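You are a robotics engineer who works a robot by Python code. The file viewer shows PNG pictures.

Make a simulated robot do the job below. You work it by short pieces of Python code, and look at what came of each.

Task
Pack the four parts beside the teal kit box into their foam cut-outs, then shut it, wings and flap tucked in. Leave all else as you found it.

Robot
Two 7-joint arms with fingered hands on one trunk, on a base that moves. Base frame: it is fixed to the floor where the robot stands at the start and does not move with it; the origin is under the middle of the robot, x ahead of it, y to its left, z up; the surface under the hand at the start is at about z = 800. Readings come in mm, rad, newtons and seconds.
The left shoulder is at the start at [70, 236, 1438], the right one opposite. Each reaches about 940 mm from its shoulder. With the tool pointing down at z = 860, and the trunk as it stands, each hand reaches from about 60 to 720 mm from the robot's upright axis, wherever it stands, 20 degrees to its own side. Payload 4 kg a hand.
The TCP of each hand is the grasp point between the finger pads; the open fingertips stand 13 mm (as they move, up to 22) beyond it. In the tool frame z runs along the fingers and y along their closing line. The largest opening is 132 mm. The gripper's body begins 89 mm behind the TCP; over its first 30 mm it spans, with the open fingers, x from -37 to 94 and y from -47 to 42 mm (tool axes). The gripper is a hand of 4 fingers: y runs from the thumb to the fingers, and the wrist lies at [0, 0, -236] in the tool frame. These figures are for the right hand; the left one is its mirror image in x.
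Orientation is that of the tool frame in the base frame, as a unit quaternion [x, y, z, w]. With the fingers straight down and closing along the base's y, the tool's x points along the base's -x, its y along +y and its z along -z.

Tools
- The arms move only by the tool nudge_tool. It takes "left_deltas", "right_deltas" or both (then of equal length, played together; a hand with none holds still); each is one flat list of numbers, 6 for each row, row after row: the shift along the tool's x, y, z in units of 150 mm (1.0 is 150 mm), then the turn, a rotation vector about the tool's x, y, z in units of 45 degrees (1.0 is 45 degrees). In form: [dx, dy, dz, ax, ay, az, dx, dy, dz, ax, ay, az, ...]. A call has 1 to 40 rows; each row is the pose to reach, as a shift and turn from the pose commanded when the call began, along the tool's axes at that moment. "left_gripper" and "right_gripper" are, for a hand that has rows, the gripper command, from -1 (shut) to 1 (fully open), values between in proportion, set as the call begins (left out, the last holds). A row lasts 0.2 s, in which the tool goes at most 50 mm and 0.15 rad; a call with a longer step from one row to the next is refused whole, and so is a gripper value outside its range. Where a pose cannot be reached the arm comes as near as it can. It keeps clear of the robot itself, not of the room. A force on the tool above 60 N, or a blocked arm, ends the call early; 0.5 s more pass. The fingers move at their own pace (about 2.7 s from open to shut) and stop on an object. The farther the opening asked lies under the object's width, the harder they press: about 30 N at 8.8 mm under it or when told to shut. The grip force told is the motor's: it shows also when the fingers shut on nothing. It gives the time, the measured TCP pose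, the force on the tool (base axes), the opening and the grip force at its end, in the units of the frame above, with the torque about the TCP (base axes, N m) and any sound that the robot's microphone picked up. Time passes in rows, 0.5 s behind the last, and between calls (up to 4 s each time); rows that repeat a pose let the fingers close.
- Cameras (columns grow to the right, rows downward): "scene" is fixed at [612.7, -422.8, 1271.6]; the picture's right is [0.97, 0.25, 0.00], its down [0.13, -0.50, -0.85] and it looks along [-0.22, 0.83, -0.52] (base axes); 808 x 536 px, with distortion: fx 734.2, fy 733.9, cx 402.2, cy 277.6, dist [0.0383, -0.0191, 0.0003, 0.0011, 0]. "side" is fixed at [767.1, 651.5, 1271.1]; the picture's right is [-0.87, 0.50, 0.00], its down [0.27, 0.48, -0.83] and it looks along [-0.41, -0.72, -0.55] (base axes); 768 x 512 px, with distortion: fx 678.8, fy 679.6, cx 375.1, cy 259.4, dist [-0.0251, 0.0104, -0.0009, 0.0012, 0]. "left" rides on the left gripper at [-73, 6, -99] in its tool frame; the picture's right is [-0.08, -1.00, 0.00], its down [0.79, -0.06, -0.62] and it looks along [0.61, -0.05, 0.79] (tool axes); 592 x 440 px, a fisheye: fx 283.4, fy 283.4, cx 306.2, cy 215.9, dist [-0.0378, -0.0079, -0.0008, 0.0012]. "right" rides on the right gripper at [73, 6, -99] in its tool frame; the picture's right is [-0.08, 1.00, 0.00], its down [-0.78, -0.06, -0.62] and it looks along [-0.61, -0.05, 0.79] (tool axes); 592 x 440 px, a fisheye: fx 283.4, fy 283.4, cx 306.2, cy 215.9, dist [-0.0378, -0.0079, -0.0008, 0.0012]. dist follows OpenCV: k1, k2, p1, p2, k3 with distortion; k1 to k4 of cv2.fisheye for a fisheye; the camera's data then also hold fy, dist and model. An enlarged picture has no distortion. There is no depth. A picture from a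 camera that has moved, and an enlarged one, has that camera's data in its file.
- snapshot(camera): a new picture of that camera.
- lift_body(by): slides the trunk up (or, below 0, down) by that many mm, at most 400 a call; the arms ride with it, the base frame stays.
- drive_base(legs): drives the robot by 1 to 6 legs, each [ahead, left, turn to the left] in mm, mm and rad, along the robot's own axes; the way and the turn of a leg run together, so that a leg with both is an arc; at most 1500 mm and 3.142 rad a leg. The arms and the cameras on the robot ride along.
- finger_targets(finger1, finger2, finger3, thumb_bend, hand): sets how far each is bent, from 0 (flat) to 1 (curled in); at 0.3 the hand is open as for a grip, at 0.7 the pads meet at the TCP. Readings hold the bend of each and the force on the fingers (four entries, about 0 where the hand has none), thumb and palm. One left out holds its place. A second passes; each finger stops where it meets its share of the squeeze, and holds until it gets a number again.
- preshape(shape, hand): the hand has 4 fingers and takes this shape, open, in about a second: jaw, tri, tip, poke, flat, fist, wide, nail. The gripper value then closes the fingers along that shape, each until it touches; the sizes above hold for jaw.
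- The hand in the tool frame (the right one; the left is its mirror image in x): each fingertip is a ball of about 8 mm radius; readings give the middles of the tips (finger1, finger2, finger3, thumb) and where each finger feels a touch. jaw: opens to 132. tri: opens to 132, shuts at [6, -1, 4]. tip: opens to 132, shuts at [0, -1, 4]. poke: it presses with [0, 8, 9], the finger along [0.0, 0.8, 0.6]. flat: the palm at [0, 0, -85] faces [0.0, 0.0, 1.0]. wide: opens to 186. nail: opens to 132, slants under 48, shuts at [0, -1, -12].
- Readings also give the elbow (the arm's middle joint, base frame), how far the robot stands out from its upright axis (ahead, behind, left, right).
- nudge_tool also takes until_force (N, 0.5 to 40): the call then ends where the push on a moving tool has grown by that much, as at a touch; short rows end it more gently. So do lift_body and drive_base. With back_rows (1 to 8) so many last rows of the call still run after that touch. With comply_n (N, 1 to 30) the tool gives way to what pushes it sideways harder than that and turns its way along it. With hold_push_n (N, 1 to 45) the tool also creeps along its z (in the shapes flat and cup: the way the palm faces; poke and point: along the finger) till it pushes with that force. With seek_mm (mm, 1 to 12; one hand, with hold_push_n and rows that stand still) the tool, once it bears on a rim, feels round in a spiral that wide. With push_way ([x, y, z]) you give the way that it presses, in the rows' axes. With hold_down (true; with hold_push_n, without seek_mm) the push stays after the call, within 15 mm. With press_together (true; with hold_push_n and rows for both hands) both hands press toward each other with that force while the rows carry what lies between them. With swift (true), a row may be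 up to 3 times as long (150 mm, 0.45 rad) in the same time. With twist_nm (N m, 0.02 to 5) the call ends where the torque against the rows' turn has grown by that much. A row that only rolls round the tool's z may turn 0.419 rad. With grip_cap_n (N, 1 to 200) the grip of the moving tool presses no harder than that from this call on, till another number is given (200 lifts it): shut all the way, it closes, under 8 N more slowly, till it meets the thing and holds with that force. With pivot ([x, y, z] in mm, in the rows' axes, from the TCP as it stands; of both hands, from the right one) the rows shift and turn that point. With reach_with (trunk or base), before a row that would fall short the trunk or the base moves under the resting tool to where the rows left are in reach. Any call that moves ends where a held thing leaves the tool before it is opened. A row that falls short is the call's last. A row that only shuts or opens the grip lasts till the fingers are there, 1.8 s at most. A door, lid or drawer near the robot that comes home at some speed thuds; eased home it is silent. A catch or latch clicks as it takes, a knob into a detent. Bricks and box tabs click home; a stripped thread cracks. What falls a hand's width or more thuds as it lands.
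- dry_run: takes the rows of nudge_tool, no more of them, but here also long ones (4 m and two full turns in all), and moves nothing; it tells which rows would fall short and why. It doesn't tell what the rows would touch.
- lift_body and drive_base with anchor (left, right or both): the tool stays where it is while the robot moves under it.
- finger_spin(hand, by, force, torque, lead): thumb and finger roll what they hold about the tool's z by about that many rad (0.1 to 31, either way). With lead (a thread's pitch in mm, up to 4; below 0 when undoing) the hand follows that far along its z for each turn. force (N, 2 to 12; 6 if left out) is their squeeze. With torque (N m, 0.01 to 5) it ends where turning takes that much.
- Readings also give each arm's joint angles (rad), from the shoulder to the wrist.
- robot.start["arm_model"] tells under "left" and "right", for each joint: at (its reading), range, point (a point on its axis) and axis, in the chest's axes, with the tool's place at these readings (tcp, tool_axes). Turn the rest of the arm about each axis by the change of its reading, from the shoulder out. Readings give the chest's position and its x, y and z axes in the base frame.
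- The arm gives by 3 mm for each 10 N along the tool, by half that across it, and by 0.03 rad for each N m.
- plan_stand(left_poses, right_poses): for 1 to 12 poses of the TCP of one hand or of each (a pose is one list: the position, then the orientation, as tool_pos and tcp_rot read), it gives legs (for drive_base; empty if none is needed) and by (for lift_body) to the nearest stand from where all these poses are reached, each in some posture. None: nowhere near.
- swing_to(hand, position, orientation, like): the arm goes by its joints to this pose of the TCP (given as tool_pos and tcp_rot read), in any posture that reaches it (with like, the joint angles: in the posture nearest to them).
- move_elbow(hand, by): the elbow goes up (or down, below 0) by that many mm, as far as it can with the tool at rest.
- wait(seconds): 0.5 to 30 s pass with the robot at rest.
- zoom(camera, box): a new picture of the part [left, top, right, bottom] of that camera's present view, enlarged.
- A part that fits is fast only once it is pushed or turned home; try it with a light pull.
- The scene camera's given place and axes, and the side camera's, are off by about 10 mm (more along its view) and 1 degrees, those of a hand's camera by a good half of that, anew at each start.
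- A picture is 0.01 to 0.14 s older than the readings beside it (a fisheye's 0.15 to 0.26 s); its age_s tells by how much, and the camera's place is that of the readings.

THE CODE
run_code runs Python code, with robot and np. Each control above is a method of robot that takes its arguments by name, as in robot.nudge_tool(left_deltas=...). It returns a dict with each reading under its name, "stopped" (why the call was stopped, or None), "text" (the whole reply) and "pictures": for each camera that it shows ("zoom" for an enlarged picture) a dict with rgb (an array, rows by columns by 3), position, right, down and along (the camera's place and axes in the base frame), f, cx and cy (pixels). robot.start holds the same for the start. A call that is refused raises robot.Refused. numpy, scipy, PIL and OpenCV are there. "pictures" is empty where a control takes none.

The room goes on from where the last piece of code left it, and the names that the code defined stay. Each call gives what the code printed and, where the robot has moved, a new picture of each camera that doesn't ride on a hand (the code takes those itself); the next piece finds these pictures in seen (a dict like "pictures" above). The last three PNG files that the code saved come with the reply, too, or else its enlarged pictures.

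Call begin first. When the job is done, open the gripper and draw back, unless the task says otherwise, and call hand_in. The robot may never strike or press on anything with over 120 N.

Request:
begin()

```text
The code runs in /workdir/runs/start0.
clock: 0.0
left_tool_pos: [426.9, 370.2, 971.5]
left_tcp_rot: [0.0, 1.0, 0.0, -0.001]
left_force: [0.6, 0.3, -0.7]
left_ft_torque: [-0.01, 0.01, 0.04]
left_width: 131.6
left_grip_force: 0.0
left_shape: jaw
left_bend: [0.3, 0.3, 0.3, 0.3]
left_finger forces: [0.0, 0.0, 0.1, 0.0, 0.0, 0.1]
left_fingertips: [[-22.7, 73.5, 5.5], [0.5, 74.1, 5.3], [23.0, 73.6, 5.1], [-0.4, -76.5, 4.3]]
left_joint angles: [0.009, 0.033, 0.33, 1.974, 0.072, -1.991, 1.175]
left_elbow: [103.5, 256.8, 1092.6]
right_tool_pos: [479.4, -79.5, 1000.4]
right_tcp_rot: [0.0, 1.0, 0.0, -0.001]
right_force: [-0.1, 0.4, -0.2]
right_ft_torque: [0.02, 0.01, 0.02]
right_width: 131.9
right_grip_force: 0.1
right_shape: jaw
right_bend: [0.3, 0.3, 0.3, 0.3]
right_finger forces: [0.1, 0.0, 0.0, 0.1, 0.0, 0.0]
right_fingertips: [[23.7, 73.6, 4.5], [0.5, 73.3, 4.4], [-22.4, 74.6, 5.6], [-0.5, -75.2, 4.1]]
right_joint angles: [1.374, 0.405, -1.696, 1.702, -1.393, -0.208, 1.292]
right_elbow: [395.8, -344.7, 1370.1]
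trunk travel left (down, up): [-917.0, 23.0]
robot x, y, heading: [-0.1, -1.5, 0.002]
stands out: [552.0, 288.0, 453.0, 410.0]
chest position: [4.7, 0.5, 1437.7]
chest axes: [[1.0, 0.0, -0.0031], [0.0, 1.0, -0.0004], [0.0031, 0.0004, 1.0]]
at 0 s; pictures: scene, side
```

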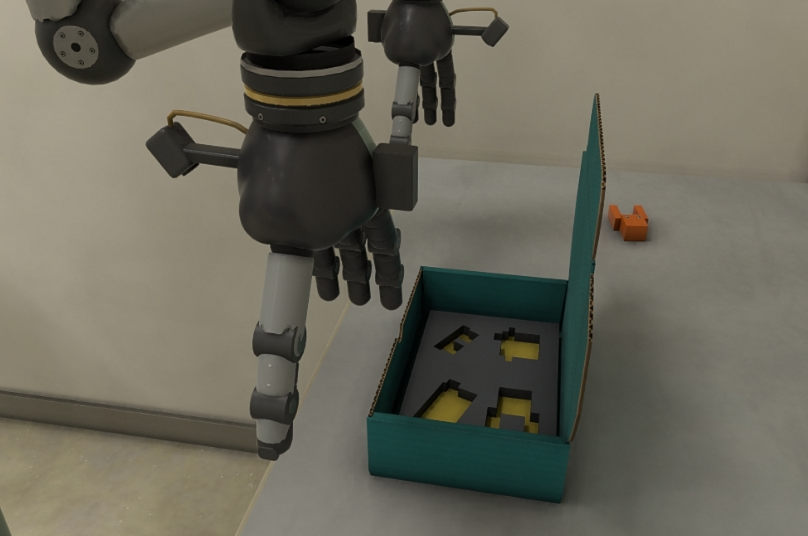

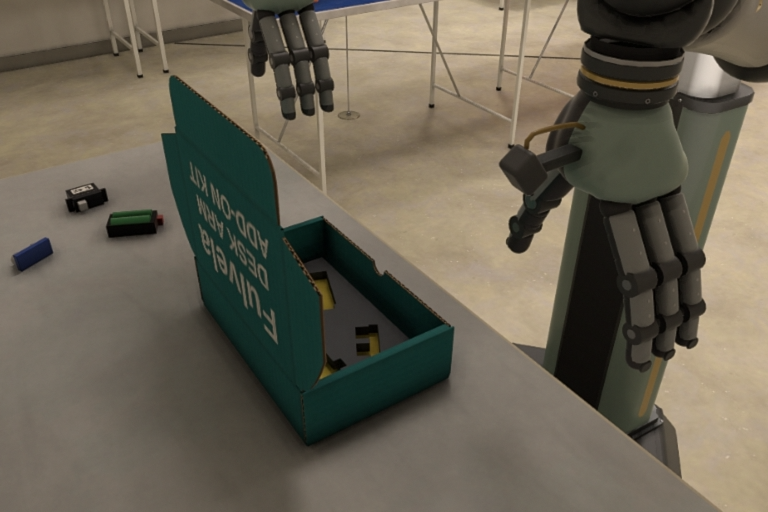

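```python
import cv2, time
from PIL import Image
from scipy.spatial.transform import Rotation as R
print(robot.start.keys())
for k,v in robot.start['pictures'].items():
    print(k,{a:b for a,b in v.items() if a!='rgb'})
def save(p,name,s=1):
    im=p['rgb'] if isinstance(p,dict) else p
    if s!=1: im=cv2.resize(im,None,fx=s,fy=s,interpolation=cv2.INTER_CUBIC)
    Image.fromarray(im).save(name)
L0=robot.snapshot(camera='left'); R0=robot.snapshot(camera='right')
print(L0['text'])
print({a:b for a,b in L0['pictures']['left'].items() if a!='rgb'})
save(L0['pictures']['left'],'l.png',2); save(R0['pictures']['right'],'r.png',2)
z=robot.zoom(camera='scene',box=[350,240,620,510]); save(z['pictures']['zoom'],'z.png')
print(z['text']); print({a:b for a,b in z['pictures']['zoom'].items() if a!='rgb'}, z['pictures']['zoom']['rgb'].shape)
print(robot.start['arm_model'])
```

```text
dict_keys(['stopped', 'text', 'clock', 'left_tool_pos', 'left_tcp_rot', 'left_force', 'left_ft_torque', 'left_width', 'left_grip_force', 'left_shape', 'left_bend', 'left_finger forces', 'left_fingertips', 'left_joint angles', 'left_elbow', 'right_tool_pos', 'right_tcp_rot', 'right_force', 'right_ft_torque', 'right_width', 'right_grip_force', 'right_shape', 'right_bend', 'right_finger forces', 'right_fingertips', 'right_joint angles', 'right_elbow', 'trunk travel left (down, up)', 'robot x, y, heading', 'stands out', 'chest position', 'chest axes', 'pictures', 'arm_model'])
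scene {'position': array([ 612.7, -422.8, 1271.6]), 'right': array([0.967 , 0.2548, 0.    ]), 'down': array([ 0.1323, -0.5024, -0.8545]), 'along': array([-0.2177,  0.8263, -0.5195]), 'f': 734.2, 'cx': 402.2, 'cy': 277.6, 'fy': 733.9, 'dist': array([ 0.0383, -0.0191,  0.0003,  0.0011,  0.    ]), 'model': 'radial', 'age_s': 0.086}
right {'position': array([ 406.4,  -72.8, 1098.6]), 'right': array([ 0.0786,  0.9969, -0.0016]), 'down': array([ 0.7863, -0.0611,  0.6148]), 'along': array([ 0.6128, -0.0496, -0.7886]), 'f': 283.4, 'cx': 306.2, 'cy': 215.9, 'fy': 283.4, 'dist': array([-0.0378, -0.0079, -0.0008,  0.0012]), 'model': 'fisheye', 'age_s': 0.203}
left {'position': array([ 498.6,  377.2, 1071.9]), 'right': array([ 7.70e-02, -9.97e-01,  3.00e-04]), 'down': array([-0.7854, -0.0604,  0.616 ]), 'along': array([-0.6142, -0.0477, -0.7878]), 'f': 283.4, 'cx': 306.2, 'cy': 215.9, 'fy': 283.4, 'dist': array([-0.0378, -0.0079, -0.0008,  0.0012]), 'model': 'fisheye', 'age_s': 0.229}
side {'position': array([ 767.1,  651.5, 1271.1]), 'right': array([-0.868 ,  0.4966,  0.    ]), 'down': array([ 0.2739,  0.4787, -0.8342]), 'along': array([-0.4142, -0.7241, -0.5515]), 'f': 678.8, 'cx': 375.1, 'cy': 259.4, 'fy': 679.6, 'dist': array([-0.0251,  0.0104, -0.0009,  0.0012,  0.    ]), 'model': 'radial', 'age_s': 0.095}
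taken
{'position': array([ 498.6,  377.2, 1071.9]), 'right': array([ 7.70e-02, -9.97e-01,  3.00e-04]), 'down': array([-0.7854, -0.0604,  0.616 ]), 'along': array([-0.6142, -0.0477, -0.7878]), 'f': 283.4, 'cx': 306.2, 'cy': 215.9, 'fy': 283.4, 'dist': array([-0.0378, -0.0079, -0.0008,  0.0012]), 'model': 'fisheye', 'age_s': 0.229}
2.00 times; it has an f, cx and cy of its own
{'position': array([ 612.7, -422.8, 1271.6]), 'right': array([0.967 , 0.2548, 0.    ]), 'down': array([ 0.1323, -0.5024, -0.8545]), 'along': array([-0.2177,  0.8263, -0.5195]), 'f': 1469.0, 'cx': 239.2, 'cy': 75.2, 'age_s': 0.086} (539, 808, 3)
{'left': {'at': [0.00873, 0.03334, 0.32987, 1.97432, 0.07156, -1.99212, 1.17513], 'range': [[-1.15192, 2.96706], [-0.40143, 2.56563], [-2.56563, 2.56563], [0.03491, 2.51327], [-1.46608, 1.46608], [-2.00713, 2.00713], [-3.00197, 3.00197]], 'point': [[65.6, 161.7, 0.5], [65.6, 234.9, 0.6], [66.8, 238.4, -103.6], [99.3, 256.8, -345.9], [353.8, 341.5, -258.8], [419.7, 369.0, -226.4], [420.0, 369.1, -281.4]], 'axis': [[0.0, -1.0, -0.0004], [0.9999, 0.0, 0.0117], [-0.0117, -0.0337, 0.9994], [0.3243, -0.9455, -0.0281], [-0.3822, -0.1581, 0.9105], [0.3854, -0.9227, 0.0015], [-0.0052, -0.0005, 1.0]], 'slides': [False, False, False, False, False, False, False], 'tcp': [420.9, 369.2, -462.7], 'tool_axes': [[-1.0, 0.0, -0.0052], [0.0, 1.0, 0.0005], [0.0052, 0.0005, -1.0]]}, 'right': {'at': [1.37427, 0.40422, -1.69611, 1.70222, -1.3926, -0.207, 1.29119], 'range': [[-1.15192, 2.96706], [-0.40143, 2.56563], [-2.56563, 2.56563], [0.03491, 2.51327], [-1.46608, 1.46608], [-2.00713, 2.00713], [-3.00197, 3.00197]], 'point': [[65.6, -162.9, 0.4], [65.6, -236.1, 0.4], [159.6, -277.1, -18.1], [390.2, -344.1, -67.3], [486.4, -84.8, -121.9], [471.3, -80.3, -198.7], [471.5, -80.3, -253.7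]], 'axis': [[0.0, -1.0, -0.0004], [-0.1922, 0.0004, -0.9813], [0.9022, -0.3933, -0.1769], [0.239, 0.1145, 0.9643], [0.9415, -0.2704, -0.2012], [0.2763, 0.9611, 0.0012], [0.0045, 0.0, -1.0]], 'slides': [False, False, False, False, False, False, False], 'tcp': [472.3, -80.3, -435.1], 'tool_axes': [[-1.0, 0.0003, -0.0045], [0.0003, 1.0, 0.0], [0.0045, 0.0, -1.0]]}}
at 0 s; pictures: l.png, r.png, z.png
```

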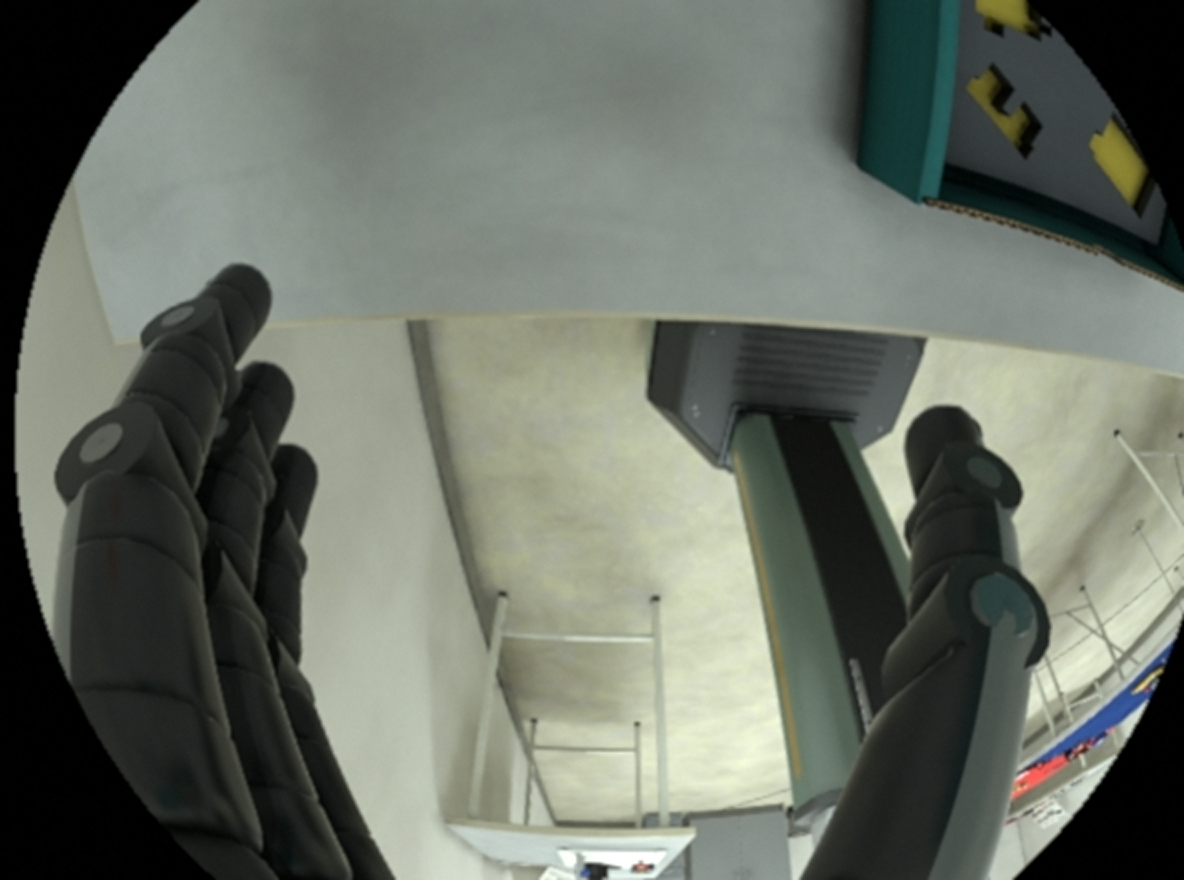

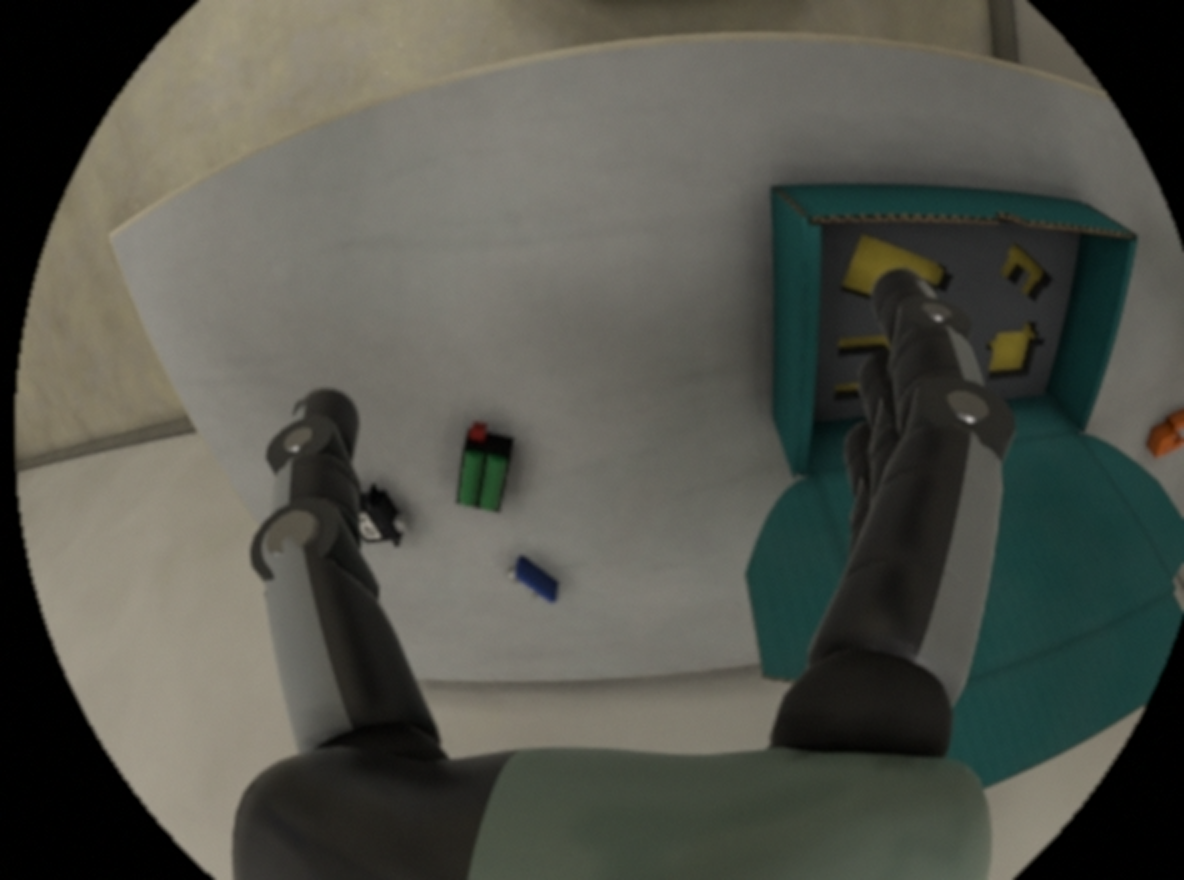

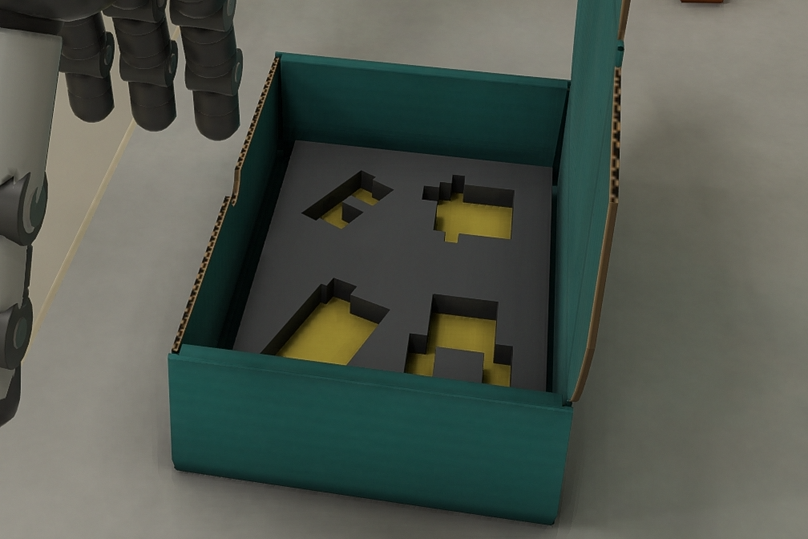

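```python
Z={}
def zoom(cam,box,name=None):
    z=robot.zoom(camera=cam,box=box)['pictures']['zoom']
    if name: save(z,name); Z[name]=z
    return z
zoom('scene',[570,180,690,260],'a.png')
zoom('side',[0,165,180,285],'b.png')
zoom('side',[140,60,470,460],'c.png')
```

```text
at 0 s; pictures: a.png, b.png, c.png
```

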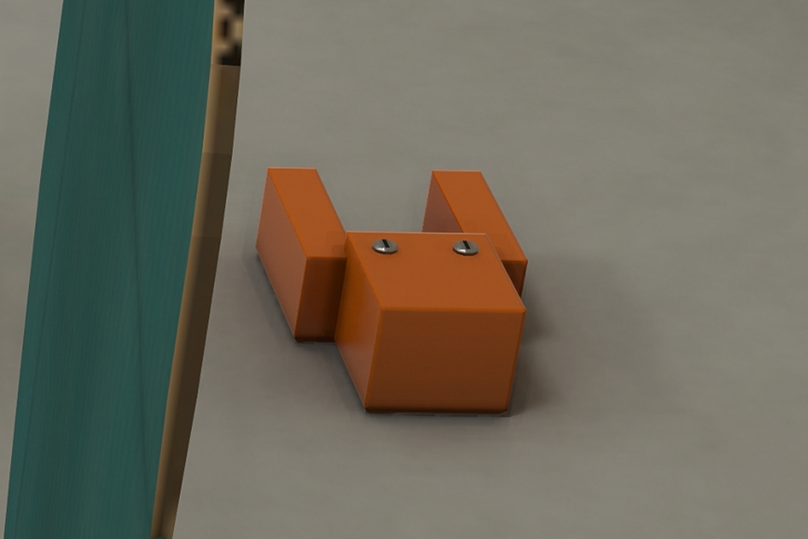

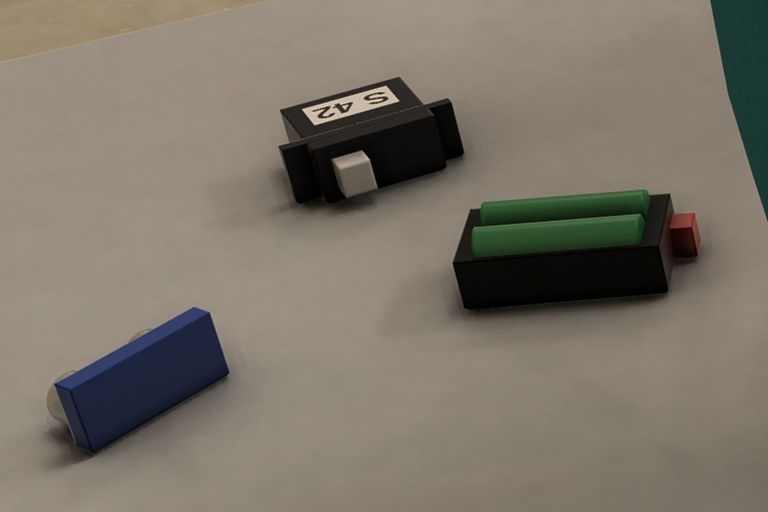

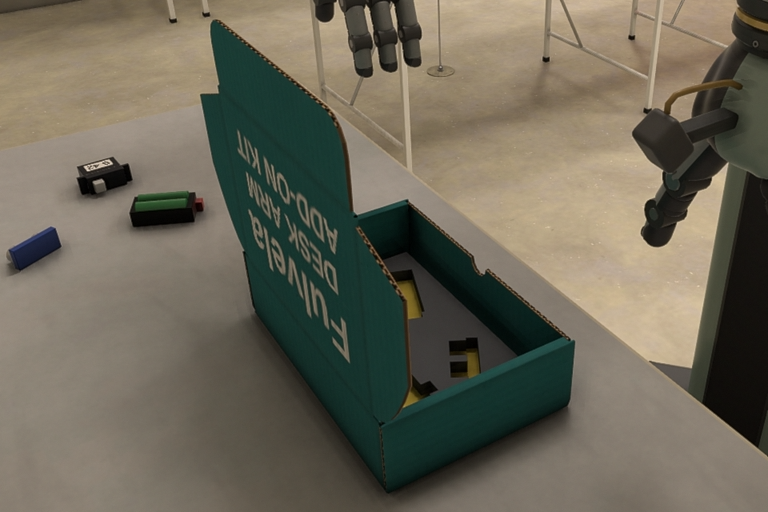

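```python
def Kof(p): return np.array([[p['f'],0,p['cx']],[0,p.get('fy',p['f']),p['cy']],[0,0,1.]])
def Rof(p): return np.array([p['right'],p['down'],p['along']],float)  # rows
def ray(p,uv):
    uv=np.array(uv,float).reshape(-1,1,2)
    m=p.get('model')
    if m=='fisheye': n=cv2.fisheye.undistortPoints(uv,Kof(p),np.array(p['dist'],float))
    elif m=='radial': n=cv2.undistortPoints(uv,Kof(p),np.array(p['dist'],float))
    else: n=(uv-[p['cx'],p['cy']])/p['f']
    n=n.reshape(-1,2); d=np.c_[n,np.ones(len(n))]@Rof(p)
    d/=np.linalg.norm(d,axis=1,keepdims=True)
    return d if len(d)>1 else d[0]
def proj(p,X):
    X=np.array(X,float).reshape(-1,3); c=(X-p['position'])@Rof(p).T
    m=p.get('model')
    if m=='fisheye':
        r=np.hypot(c[:,0],c[:,1]); th=np.arctan2(r,c[:,2]); k=p['dist']
        td=th*(1+k[0]*th**2+k[1]*th**4+k[2]*th**6+k[3]*th**8)
        u=c[:,:2]/np.maximum(r,1e-9)[:,None]*td[:,None]
        u=u*[p['f'],p['fy']]+[p['cx'],p['cy']]
    elif m=='radial':
        u=cv2.projectPoints(c.reshape(-1,1,3),np.zeros(3),np.zeros(3),Kof(p),np.array(p['dist'],float))[0].reshape(-1,2)
    else: u=c[:,:2]/c[:,2:]*p['f']+[p['cx'],p['cy']]
    return u if len(u)>1 else u[0]
def onz(p,uv,z):
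    d=np.atleast_2d(ray(p,uv)); o=np.array(p['position'],float)
    X=o+d*((z-o[2])/d[:,2])[:,None]
    return X if len(X)>1 else X[0]
def tri(*obs):
    A=np.zeros((3,3));b=np.zeros(3);L=[]
    for p,uv in obs:
        d=ray(p,uv);o=np.array(p['position'],float);M=np.eye(3)-np.outer(d,d);A+=M;b+=M@o;L.append((M,o))
    X=np.linalg.solve(A,b)
    return X,[round(float(np.linalg.norm(M@(X-o))),1) for M,o in L]
np.set_printoptions(precision=1,suppress=True,linewidth=160)
S0=robot.start['pictures']; sc=S0['scene']; sd=S0['side']; rr=R0['pictures']['right']
zs=z['pictures']['zoom']; zc=Z['c.png']
print('front-right top',tri((zs,(172,352)),(zc,(408,201)),(rr,(812/2,220/2))))
print('front-left top',tri((zs,(277,53)),(zc,(573,340)),(rr,(1135/2,237/2))))
print('back-left top',tri((zs,(570,82)),(zc,(382,426))))
print('back-right top',tri((zs,(572,404)),(zc,(245,252)),(rr,(800/2,473/2))))
print('back-right bot',tri((zs,(555,523)),(zc,(254,309))))
print('lid top',tri((sc,(597,94)),(zc,(340,120))))
print('table pts',onz(zs,[(175,468),(555,523)],800),onz(zc,[(390,491),(569,404),(254,309)],800))
print('orange',onz(sc,(632,228),810))
print('blue',tri((sd,(33,252)),(rr,(537/2,578/2))))
print('batt',tri((sd,(133,219)),(rr,(485/2,472/2))))
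print('servo',tri((sd,(85,194)),(rr,(378/2,515/2))))
print('table corners',onz(rr,[(56,117),(400,17),(210,340),(380,332)],800))
```

```text
front-right top (array([473. ,   8.1, 866.2]), [2.2, 2.2, 3.7])
front-left top (array([458. , 251.1, 863.3]), [2.4, 4.0, 6.2])
back-left top (array([614.1, 263.6, 863.7]), [0.9, 0.9])
back-right top (array([629.6,  18.7, 864.5]), [0.9, 1.4, 2.0])
back-right bot (array([630.7,  14.9, 802.7]), [0.3, 0.3])
lid top (array([ 615.4,  238.9, 1072.4]), [0.2, 0.2])
table pts [[471.1   6.5 800. ]
 [631.1  17.3 800. ]] [[613.  263.6 800. ]
 [454.  253.8 800. ]
 [629.7  11.3 800. ]]
orange [687.3 515.9 810. ]
blue (array([ 784.6, -168.7,  812.9]), [4.8, 4.8])
batt (array([ 657.3, -182.5,  817.7]), [4.0, 4.0])
servo (array([ 699.9, -283.9,  817.5]), [6.0, 6.0])
table corners [[ 421.3 -451.9  800. ]
 [ 388.4   24.5  800. ]
 [1008.6 -359.9  800. ]
 [ 983.1   48.6  800. ]]
at 0 s; pictures: none, as the robot has not moved
```

```python
ST=dict(robot.start)
def upd(r):
    for k,v in r.items():
        if k not in('pictures','text'): ST[k]=v
    return r
def pose(h): return np.array(ST[h+'_tool_pos'],float),R.from_quat(ST[h+'_tcp_rot'])
R0d=R.from_quat([0,1,0,0])
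def down(yaw,tilt=0,tdir=0):
    # yaw (deg) about base z from the start orientation; fingers tilted by tilt deg toward base direction tdir (deg)
    a=np.radians(tdir); ax=np.array([np.sin(a),-np.cos(a),0])
    return R.from_rotvec(ax*np.radians(tilt))*R.from_euler('z',yaw,degrees=True)*R0d
def rows_for(h,poses,base=None):
    p0,r0=base or pose(h); out=[]
    for p,r in poses:
        out+=list(r0.inv().apply(np.array(p,float)-p0)/150)+list((r0.inv()*r).as_rotvec()/(np.pi/4))
    return [float(x) for x in out]
def interp(a,b,step=30,astep=0.12,n=None):
    (p0,r0),(p1,r1)=a,b; p0=np.array(p0,float);p1=np.array(p1,float); rv=(r0.inv()*r1).as_rotvec()
    n=n or max(1,int(np.ceil(max(np.linalg.norm(p1-p0)/step,np.linalg.norm(rv)/astep))))
    return [(p0+(p1-p0)*i/n,r0*R.from_rotvec(rv*i/n)) for i in range(1,n+1)]
def brief(h,r=None):
    p,q=pose(h); M=q.as_matrix()
    print(h,'p',p,'y',np.round(M[:,1],3).tolist(),'z',np.round(M[:,2],3).tolist(),'F',ST[h+'_force'],'w',ST[h+'_width'],'g',ST[h+'_grip_force'],'q',np.round(ST[h+'_joint angles'],2).tolist(),'stop',ST.get('stopped'))
def go(h,p=None,r=None,step=30,astep=0.12,grip=None,hold=0,quiet=False,**kw):
    a=pose(h); p=a[0] if p is None else np.array(p,float); r=a[1] if r is None else r
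    P=interp(a,(p,r),step,astep); P+= [P[-1]]*hold
    res=None
    while P:
        ch,P=P[:40],P[40:]
        args={h+'_deltas':rows_for(h,ch)}
        if grip is not None: args[h+'_gripper']=float(grip)
        res=upd(robot.nudge_tool(**args,**kw))
        if res['stopped']: break
    if not quiet: brief(h)
    return res
def dry(h,poses):
    r=robot.dry_run(**{h+'_deltas':rows_for(h,poses)}); print(r['text']); return r
q=lambda r:[float(x) for x in r.as_quat()]
for yaw in(0,90,180,-90):
    r=robot.plan_stand(right_poses=[[785,-169,815]+q(down(yaw)),[505,190,830]+q(down(yaw))]); print(yaw,r['text'])
dry('right',[((480,-80,1000),down(90)),((480,-80,1000),down(179))])
dry('right',[((480,-80,1000),down(-90)),((480,-80,1000),down(-179))])
```

```text
0 legs: [[225.0, 75.0, 0.0]]
by: -100.0
90 legs: [[225.0, 75.0, 0.0]]
by: -100.0
180 legs: [[225.0, 75.0, 0.0]]
by: -100.0
-90 legs: [[225.0, 75.0, 0.0]]
by: -100.0
every row is in reach
right fingertips at the last pose, as now bent (base frame): [[500.0, -155.0, 995.0], [477.0, -154.0, 995.0], [454.0, -154.0, 995.0], [479.0, -5.0, 996.0]]
right hand would fall short: row 2 (row 2: joint 5, 7 at its end (1 is at the shoulder); short by 1.0 mm and 1.361 rad; another posture of the arm reaches the last pose; with reach_with the robot looks for a place from which the rows are in reach)
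right fingertips at the last pose, as now bent (base frame): [[502.0, -154.0, 995.0], [479.0, -154.0, 995.0], [456.0, -155.0, 995.0], [477.0, -5.0, 996.0]]
at 0 s; pictures: scene, side
```

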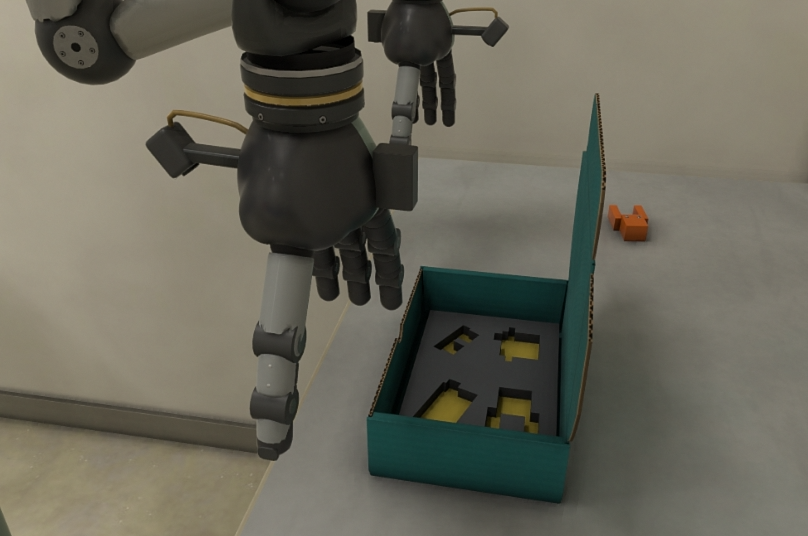

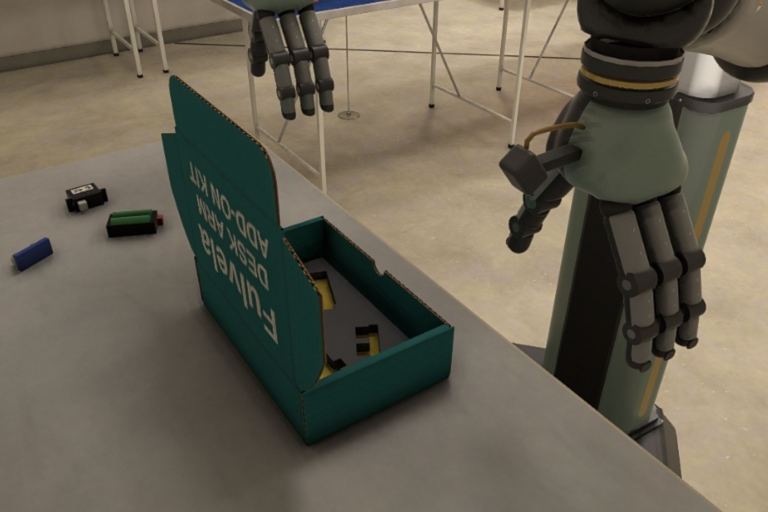

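```python
go('left',(400,430,1020))
go('right',(480,135,1000),down(0))
go('right',(490,135,945),down(0))
upd(robot.wait(seconds=0.5))
def snap(cam):
    r=robot.snapshot(camera=cam); p=r['pictures'][cam]
    if cam in('left','right'): p['tcp']=pose(cam)
    return p
def zat(cam,X,mag=5,full=None):
    full=full or snap(cam); H,W=full['rgb'].shape[:2]
    u=proj(full,X); w=W/mag; h=H/mag
    l=float(np.clip(u[0]-w/2,0,W-w)); t=float(np.clip(u[1]-h/2,0,H-h))
    z=robot.zoom(camera=cam,box=[l,t,l+w,t+h])['pictures']['zoom']
    z['cam']=cam; z['parent']={k:v for k,v in full.items() if k!='rgb'}
    return z
def mosaic(ims,name,cols=2,s=1):
    ims=[i['rgb'] if isinstance(i,dict) else i for i in ims]
    H=max(i.shape[0] for i in ims);W=max(i.shape[1] for i in ims); rows=-(-len(ims)//cols)
    M=np.zeros((H*rows,W*cols,3),np.uint8)
    for k,i in enumerate(ims): M[k//cols*H:k//cols*H+i.shape[0],k%cols*W:k%cols*W+i.shape[1]]=i
    save(M,name,s)
CUT={'batt':onz(zs,(330,330),825),'sens':onz(zs,(348,198),825),'servo':onz(zs,(475,208),825),'claw':onz(zs,(462,350),825)}
print(CUT)
f=snap('right'); save(f,'r.png',2)
zz=[zat('right',CUT[k],4.5,f) for k in CUT]; mosaic(zz,'m.png')
print({a:b for a,b in zz[0].items() if a!='rgb'})
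```

```text
left p [420.8 379.4 978.4] y [-0.0, 1.0, -0.002] z [-0.002, -0.002, -1.0] F [-0.5, 0.2, 0.5] w 131.6 g 0.1 q [0.02, 0.01, 0.38, 2.0, 0.02, -2.01, 1.17] stop None
right p [479.3 133.8 999.5] y [-0.0, 1.0, -0.002] z [-0.002, -0.002, -1.0] F [-0.9, -1.0, 0.1] w 131.9 g 0.2 q [1.5, -0.24, -1.91, 1.17, -1.25, 0.06, 1.43] stop None
right p [488.5 137.  944.1] y [0.002, 1.0, 0.0] z [0.008, -0.0, -1.0] F [-0.3, 0.0, -0.3] w 131.9 g 0.1 q [1.4, -0.29, -1.99, 1.01, -1.17, 0.04, 1.35] stop None
{'batt': array([522.4,  82.1, 825. ]), 'sens': array([510.7, 184.2, 825. ]), 'servo': array([574.9, 192.2, 825. ]), 'claw': array([582.3,  84. , 825. ])}
{'position': array([ 414.9,  143.2, 1042.4]), 'right': array([ 0.1,  1. , -0. ]), 'down': array([ 0.8, -0.1,  0.6]), 'along': array([ 0.6, -0. , -0.8]), 'f': 1118.5, 'cx': 567.3, 'cy': 536.2, 'age_s': 0.212, 'cam': 'right', 'parent': {'position': array([ 414.9,  143.2, 1042.4]), 'right': array([ 0.1,  1. , -0. ]), 'down': array([ 0.8, -0.1,  0.6]), 'along': array([ 0.6, -0. , -0.8]), 'f': 283.4, 'cx': 306.2, 'cy': 215.9, 'fy': 283.4, 'dist': array([-0., -0., -0.,  0.]), 'model': 'fisheye', 'age_s': 0.212, 'tcp': (array([489. , 137.3, 943.8]), Rotation.from_matrix(array([[-1.,  0.,  0.],
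                            [ 0.,  1., -0.],
                            [-0.,  0., -1.]])))}}
at 6 s; pictures: scene, side, r.png, m.png
```

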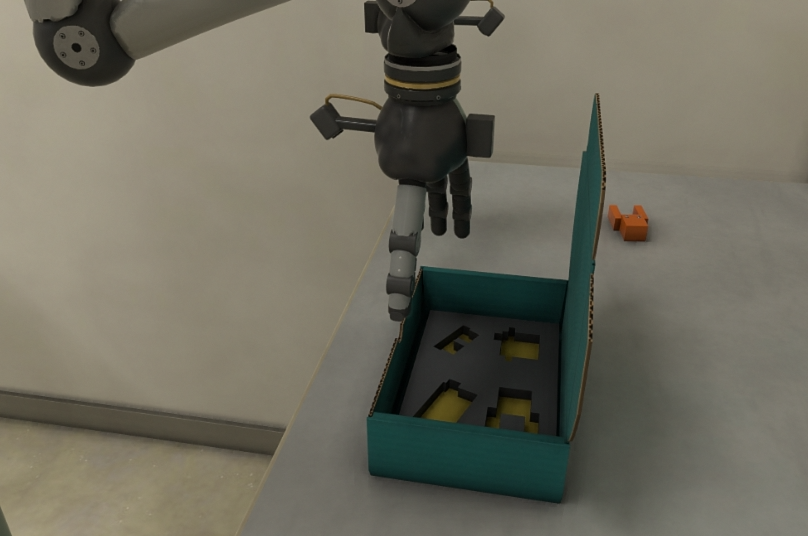

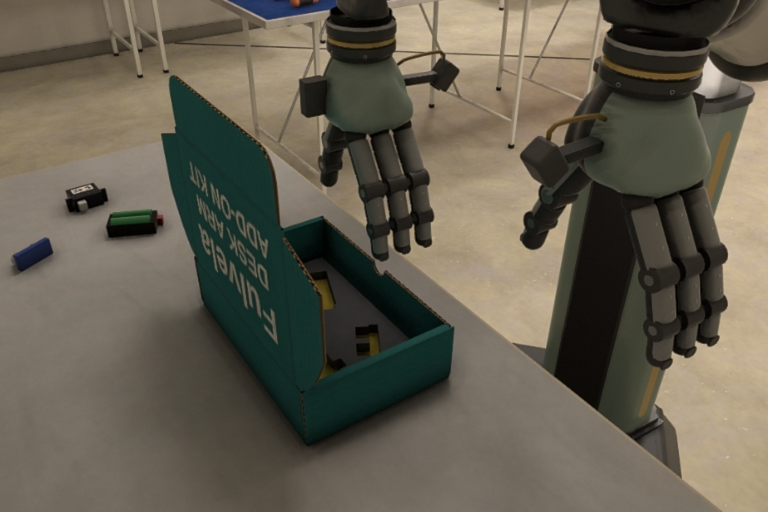

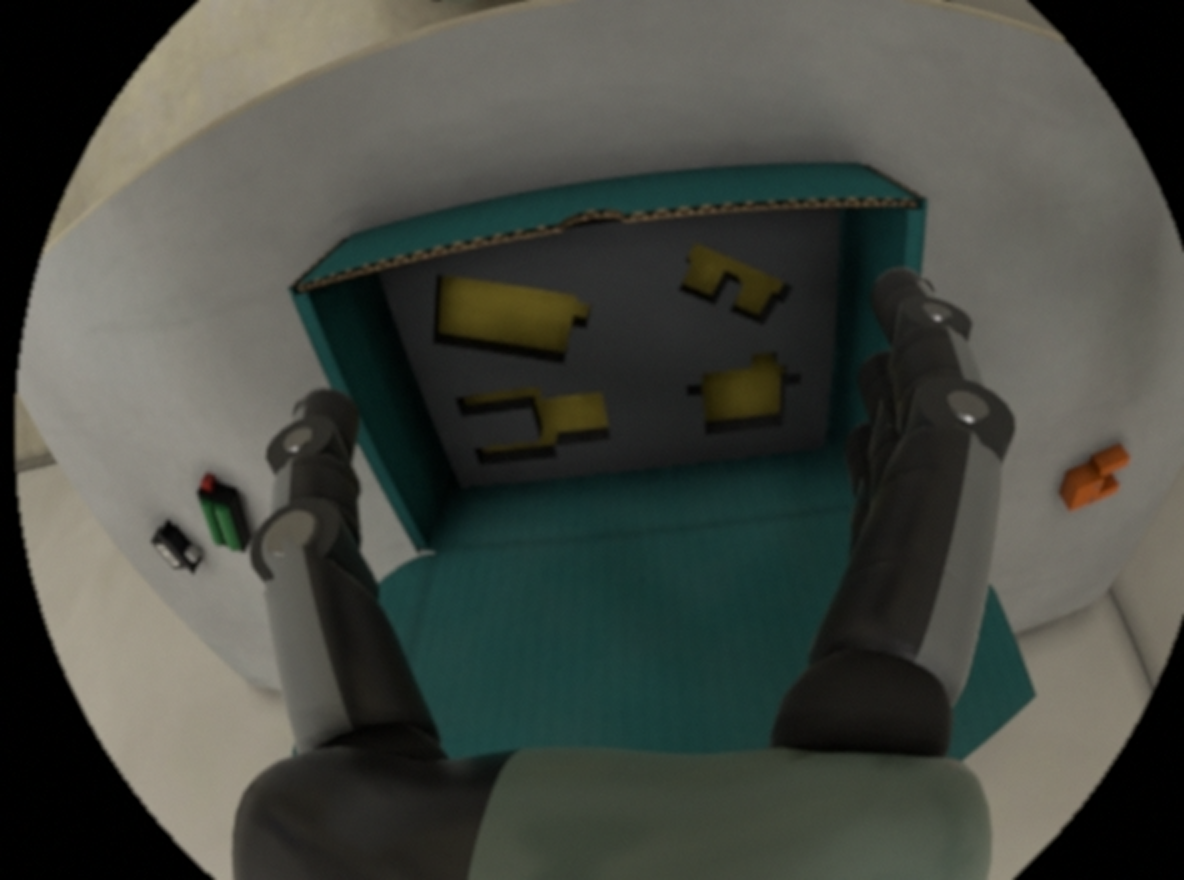

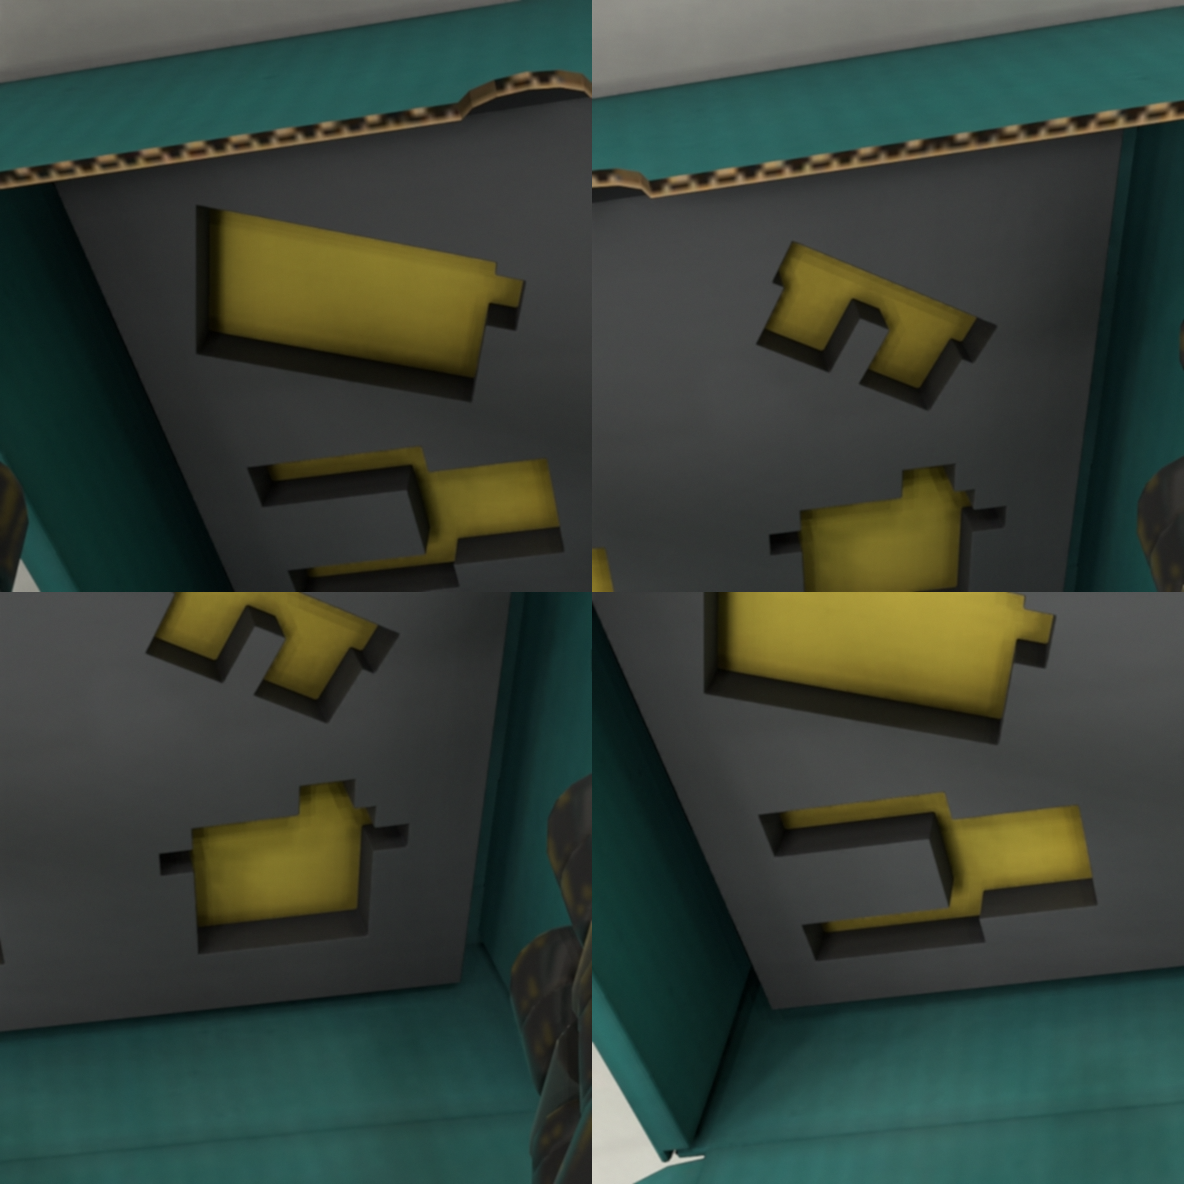

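```python
VIEWS=[]
VIEWS.append(dict(h='right',full=f,z=dict(zip(CUT,zz))))
r=upd(robot.move_elbow(hand='left',by=220)); brief('left'); print(ST['left_elbow'])
go('right',(400,-50,1000),down(0))
go('right',(300,-150,960),down(0))
f=snap('right'); save(f,'r.png',2)
print(ST['chest position'],ST['stands out'],ST['right_elbow'])
```

```text
left p [422.1 379.2 978.9] y [0.0, 1.0, -0.002] z [0.006, -0.002, -1.0] F [0.2, -0.7, 0.0] w 131.6 g 0.0 q [0.01, 0.01, 0.38, 2.0, 0.02, -2.01, 1.17] stop None
[104.4, 250.9, 1091.5]
right p [ 401.5  -51.8 1000.8] y [0.0, 1.0, 0.0] z [-0.004, 0.0, -1.0] F [0.4, 0.0, -0.4] w 131.9 g 0.0 q [1.54, 0.32, -1.93, 1.96, -1.23, -0.17, 1.62] stop None
right p [ 297.3 -152.1  959.7] y [-0.002, 1.0, 0.0] z [-0.004, -0.0, -1.0] F [0.6, -0.6, 0.6] w 131.9 g 0.1 q [1.43, 0.59, -2.1, 2.28, -1.16, -0.48, 1.62] stop None
[3.4, -0.0, 1440.4] [520.0, 288.0, 462.0, 484.0] [368.4, -403.1, 1381.7]
at 10 s; pictures: scene, side, r.png
```

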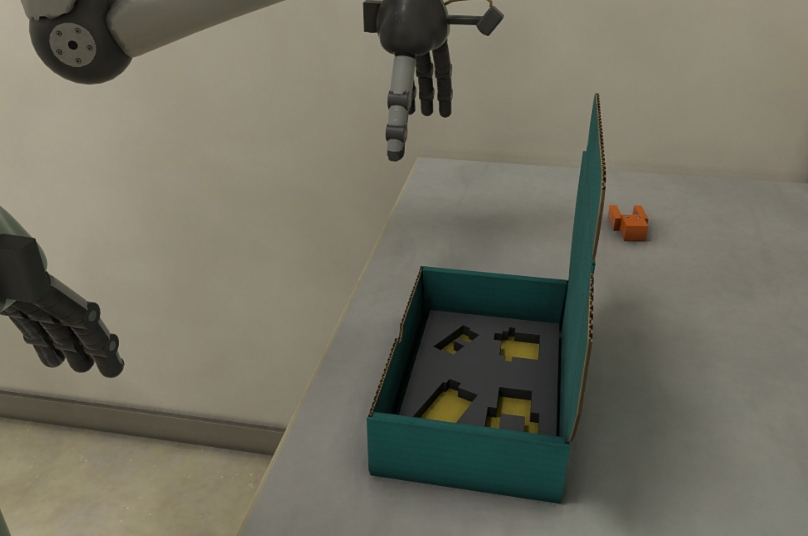

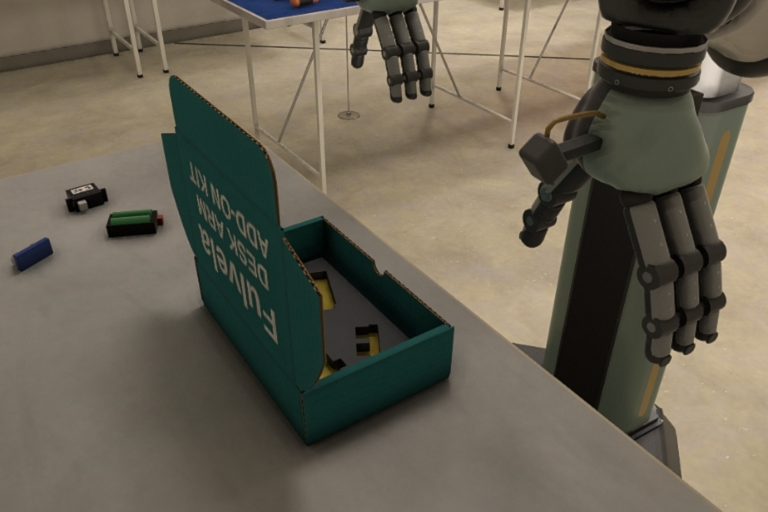

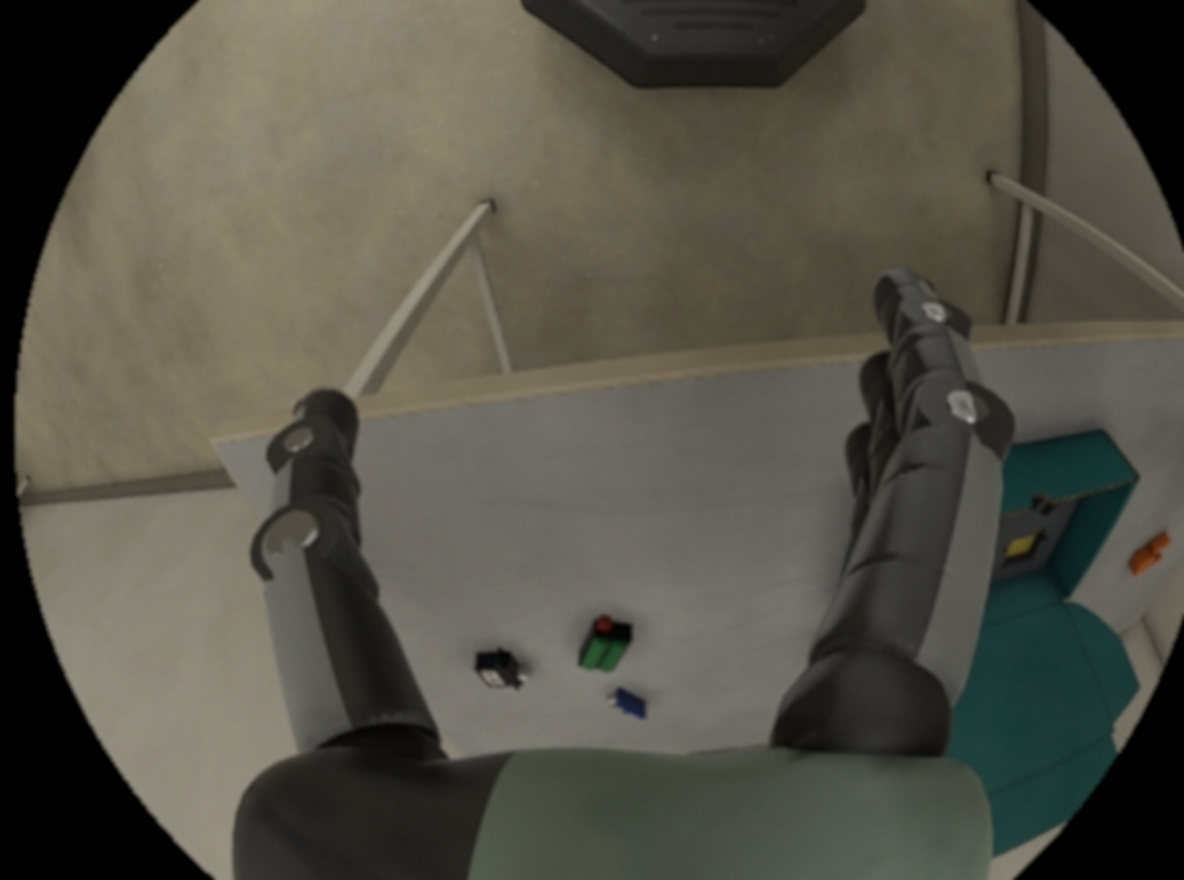

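```python
print(onz(f,[(245,103),(496,88)],0), onz(f,[(320,43),(390,43)],30))
from scipy.optimize import least_squares
AM=robot.start['arm_model']
def fk(h,qv,chest=None):
    m=AM[h]; Rm=np.eye(3); t=np.zeros(3); pts=[]
    for i in range(7):
        pt=np.array(m['point'][i]); pts.append(Rm@pt+t)
        ax=np.array(m['axis'][i]); ax/=np.linalg.norm(ax)
        Ri=R.from_rotvec(ax*(qv[i]-m['at'][i])).as_matrix()
        t=Rm@(pt-Ri@pt)+t; Rm=Rm@Ri
    p=Rm@np.array(m['tcp'])+t; T=Rm@np.array(m['tool_axes']).T
    C=np.array(ST['chest axes']).T; c=np.array(ST['chest position'] if chest is None else chest,float)
    return C@p+c,R.from_matrix(C@T),np.array([C@x+c for x in pts])
def ik(h,p,r,q0=None,chest=None,w=0.5):
    q0=np.array(ST[h+'_joint angles'] if q0 is None else q0,float); rg=np.array(AM[h]['range'])
    lo,hi=rg[:,0]+0.03,rg[:,1]-0.03; q0=np.clip(q0,lo+1e-3,hi-1e-3)
    def F(x):
        a,b,_=fk(h,x,chest); return np.r_[a-p,300*(b*r.inv()).as_rotvec(),w*(x-q0)]
    s=least_squares(F,q0,bounds=(lo,hi),max_nfev=100)
    return s.x,np.linalg.norm(s.fun[:6]),fk(h,s.x,chest)[2]
for h in('left','right'):
    a,b,P=fk(h,ST[h+'_joint angles']); print(a,pose(h)[0],np.degrees((b*pose(h)[1].inv()).as_rotvec()),P[3])
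for yaw in (0,-90,180,90):
  for q0 in ([1.2,0.6,1.6,1.8,1.2,-0.4,0],[1.2,0.6,1.6,1.8,-1.2,-0.4,0]):
    x,e,P=ik('left',np.array([380,420,1050]),down(yaw),q0); print(yaw,np.round(x,2).tolist(),round(e,1),P[3])
```

```text
[[ 479.9 -399.     0. ]
 [ 404.2  672.9    0. ]] [[270.1 -99.7  30. ]
 [268.3 151.5  30. ]]
[417.7 378.7 981.5] [421.9 378.1 980.6] [ 0.1 -0.   0.1] [ 103.1  250.5 1094.2]
[ 294.5 -151.9  961.4] [ 297.3 -152.1  959.7] [ 0.1 -0.1 -0. ] [ 368.  -405.6 1381.5]
0 [1.48, -0.36, 1.74, 2.06, 1.44, -0.16, -1.7] 0.0 [ 403.6  143.  1405.9]
0 [-0.06, -0.04, 0.54, 2.18, 0.0, -1.98, 1.03] 52.9 [  75.2  238.7 1092.2]
-90 [1.77, -0.26, 2.06, 2.09, 1.1, -0.04, 2.94] 0.0 [ 407.8  170.7 1493. ]
-90 [-0.06, -0.04, 0.54, 2.18, 0.0, -1.98, -0.54] 52.9 [  75.2  238.7 1092.2]
180 [1.53, -0.35, 1.8, 2.06, 1.38, -0.14, 1.43] 0.0 [ 405.6  145.9 1421.5]
180 [1.03, 1.41, -1.23, 2.06, -1.44, -0.17, 0.62] 0.0 [ 147.8  572.9 1405.9]
90 [1.48, -0.36, 1.74, 2.06, 1.44, -0.16, -0.13] 0.0 [ 403.6  143.1 1405.9]
90 [2.17, 0.09, 2.54, 2.13, 0.45, 0.1, -0.39] 0.0 [ 368.2  284.3 1613.1]
at 10 s; pictures: none, as the robot has not moved
```

```python
print('wall',onz(f,[(509,15),(512,75),(503,150)],0))
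print('table far-left',onz(sc,[(417,158),(800,181)],800))
for p in ([380,400,1050],[330,330,1050]):
  for yaw in (0,45):
    x,e,P=ik('left',np.array(p),down(yaw),[1.4,0.6,-1.9,2.1,-1.2,-0.3,-1.9]); print(yaw,np.round(x,2).tolist(),round(e,1),P[3])
x,e,P=ik('left',np.array([350,380,1050]),down(0),[1.4,0.6,-1.9,2.1,-1.2,-0.3,-1.9])
try:
    r=upd(robot.swing_to(hand='left',position=[350,380,1050],orientation=q(down(0)),like=[float(v) for v in x])); brief('left'); print(ST['left_elbow'],ST['stands out'])
except robot.Refused as e: print(e)
```

```text
wall [[ 31.  736.8   0. ]
 [324.2 766.3   0. ]
 [711.4 786.5   0. ]]
table far-left [[340.2 709.4 800. ]
 [939.7 765.2 800. ]]
0 [1.56, 1.37, -1.83, 2.1, -1.34, -0.14, -2.43] 0.0 [ 166.3  569.7 1432.3]
45 [1.54, 1.38, -1.81, 2.1, -1.34, -0.14, -1.64] 0.0 [ 166.   569.8 1431.3]
0 [1.55, 1.31, -1.86, 2.35, -1.35, -0.22, -2.12] 0.0 [ 186.9  563.  1429.5]
45 [1.54, 1.31, -1.85, 2.35, -1.35, -0.22, -1.34] 0.0 [ 186.5  563.1 1428.6]
left p [ 349.9  380.6 1050. ] y [-0.002, 1.0, -0.0] z [0.002, 0.0, -1.0] F [-0.5, -0.5, 0.1] w 131.7 g 0.0 q [1.43, 1.41, -1.72, 2.24, -1.36, -0.2, -2.33] stop None
[152.5, 574.1, 1428.8] [450.0, 288.0, 647.0, 481.0]
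at 16 s; pictures: scene, side
```

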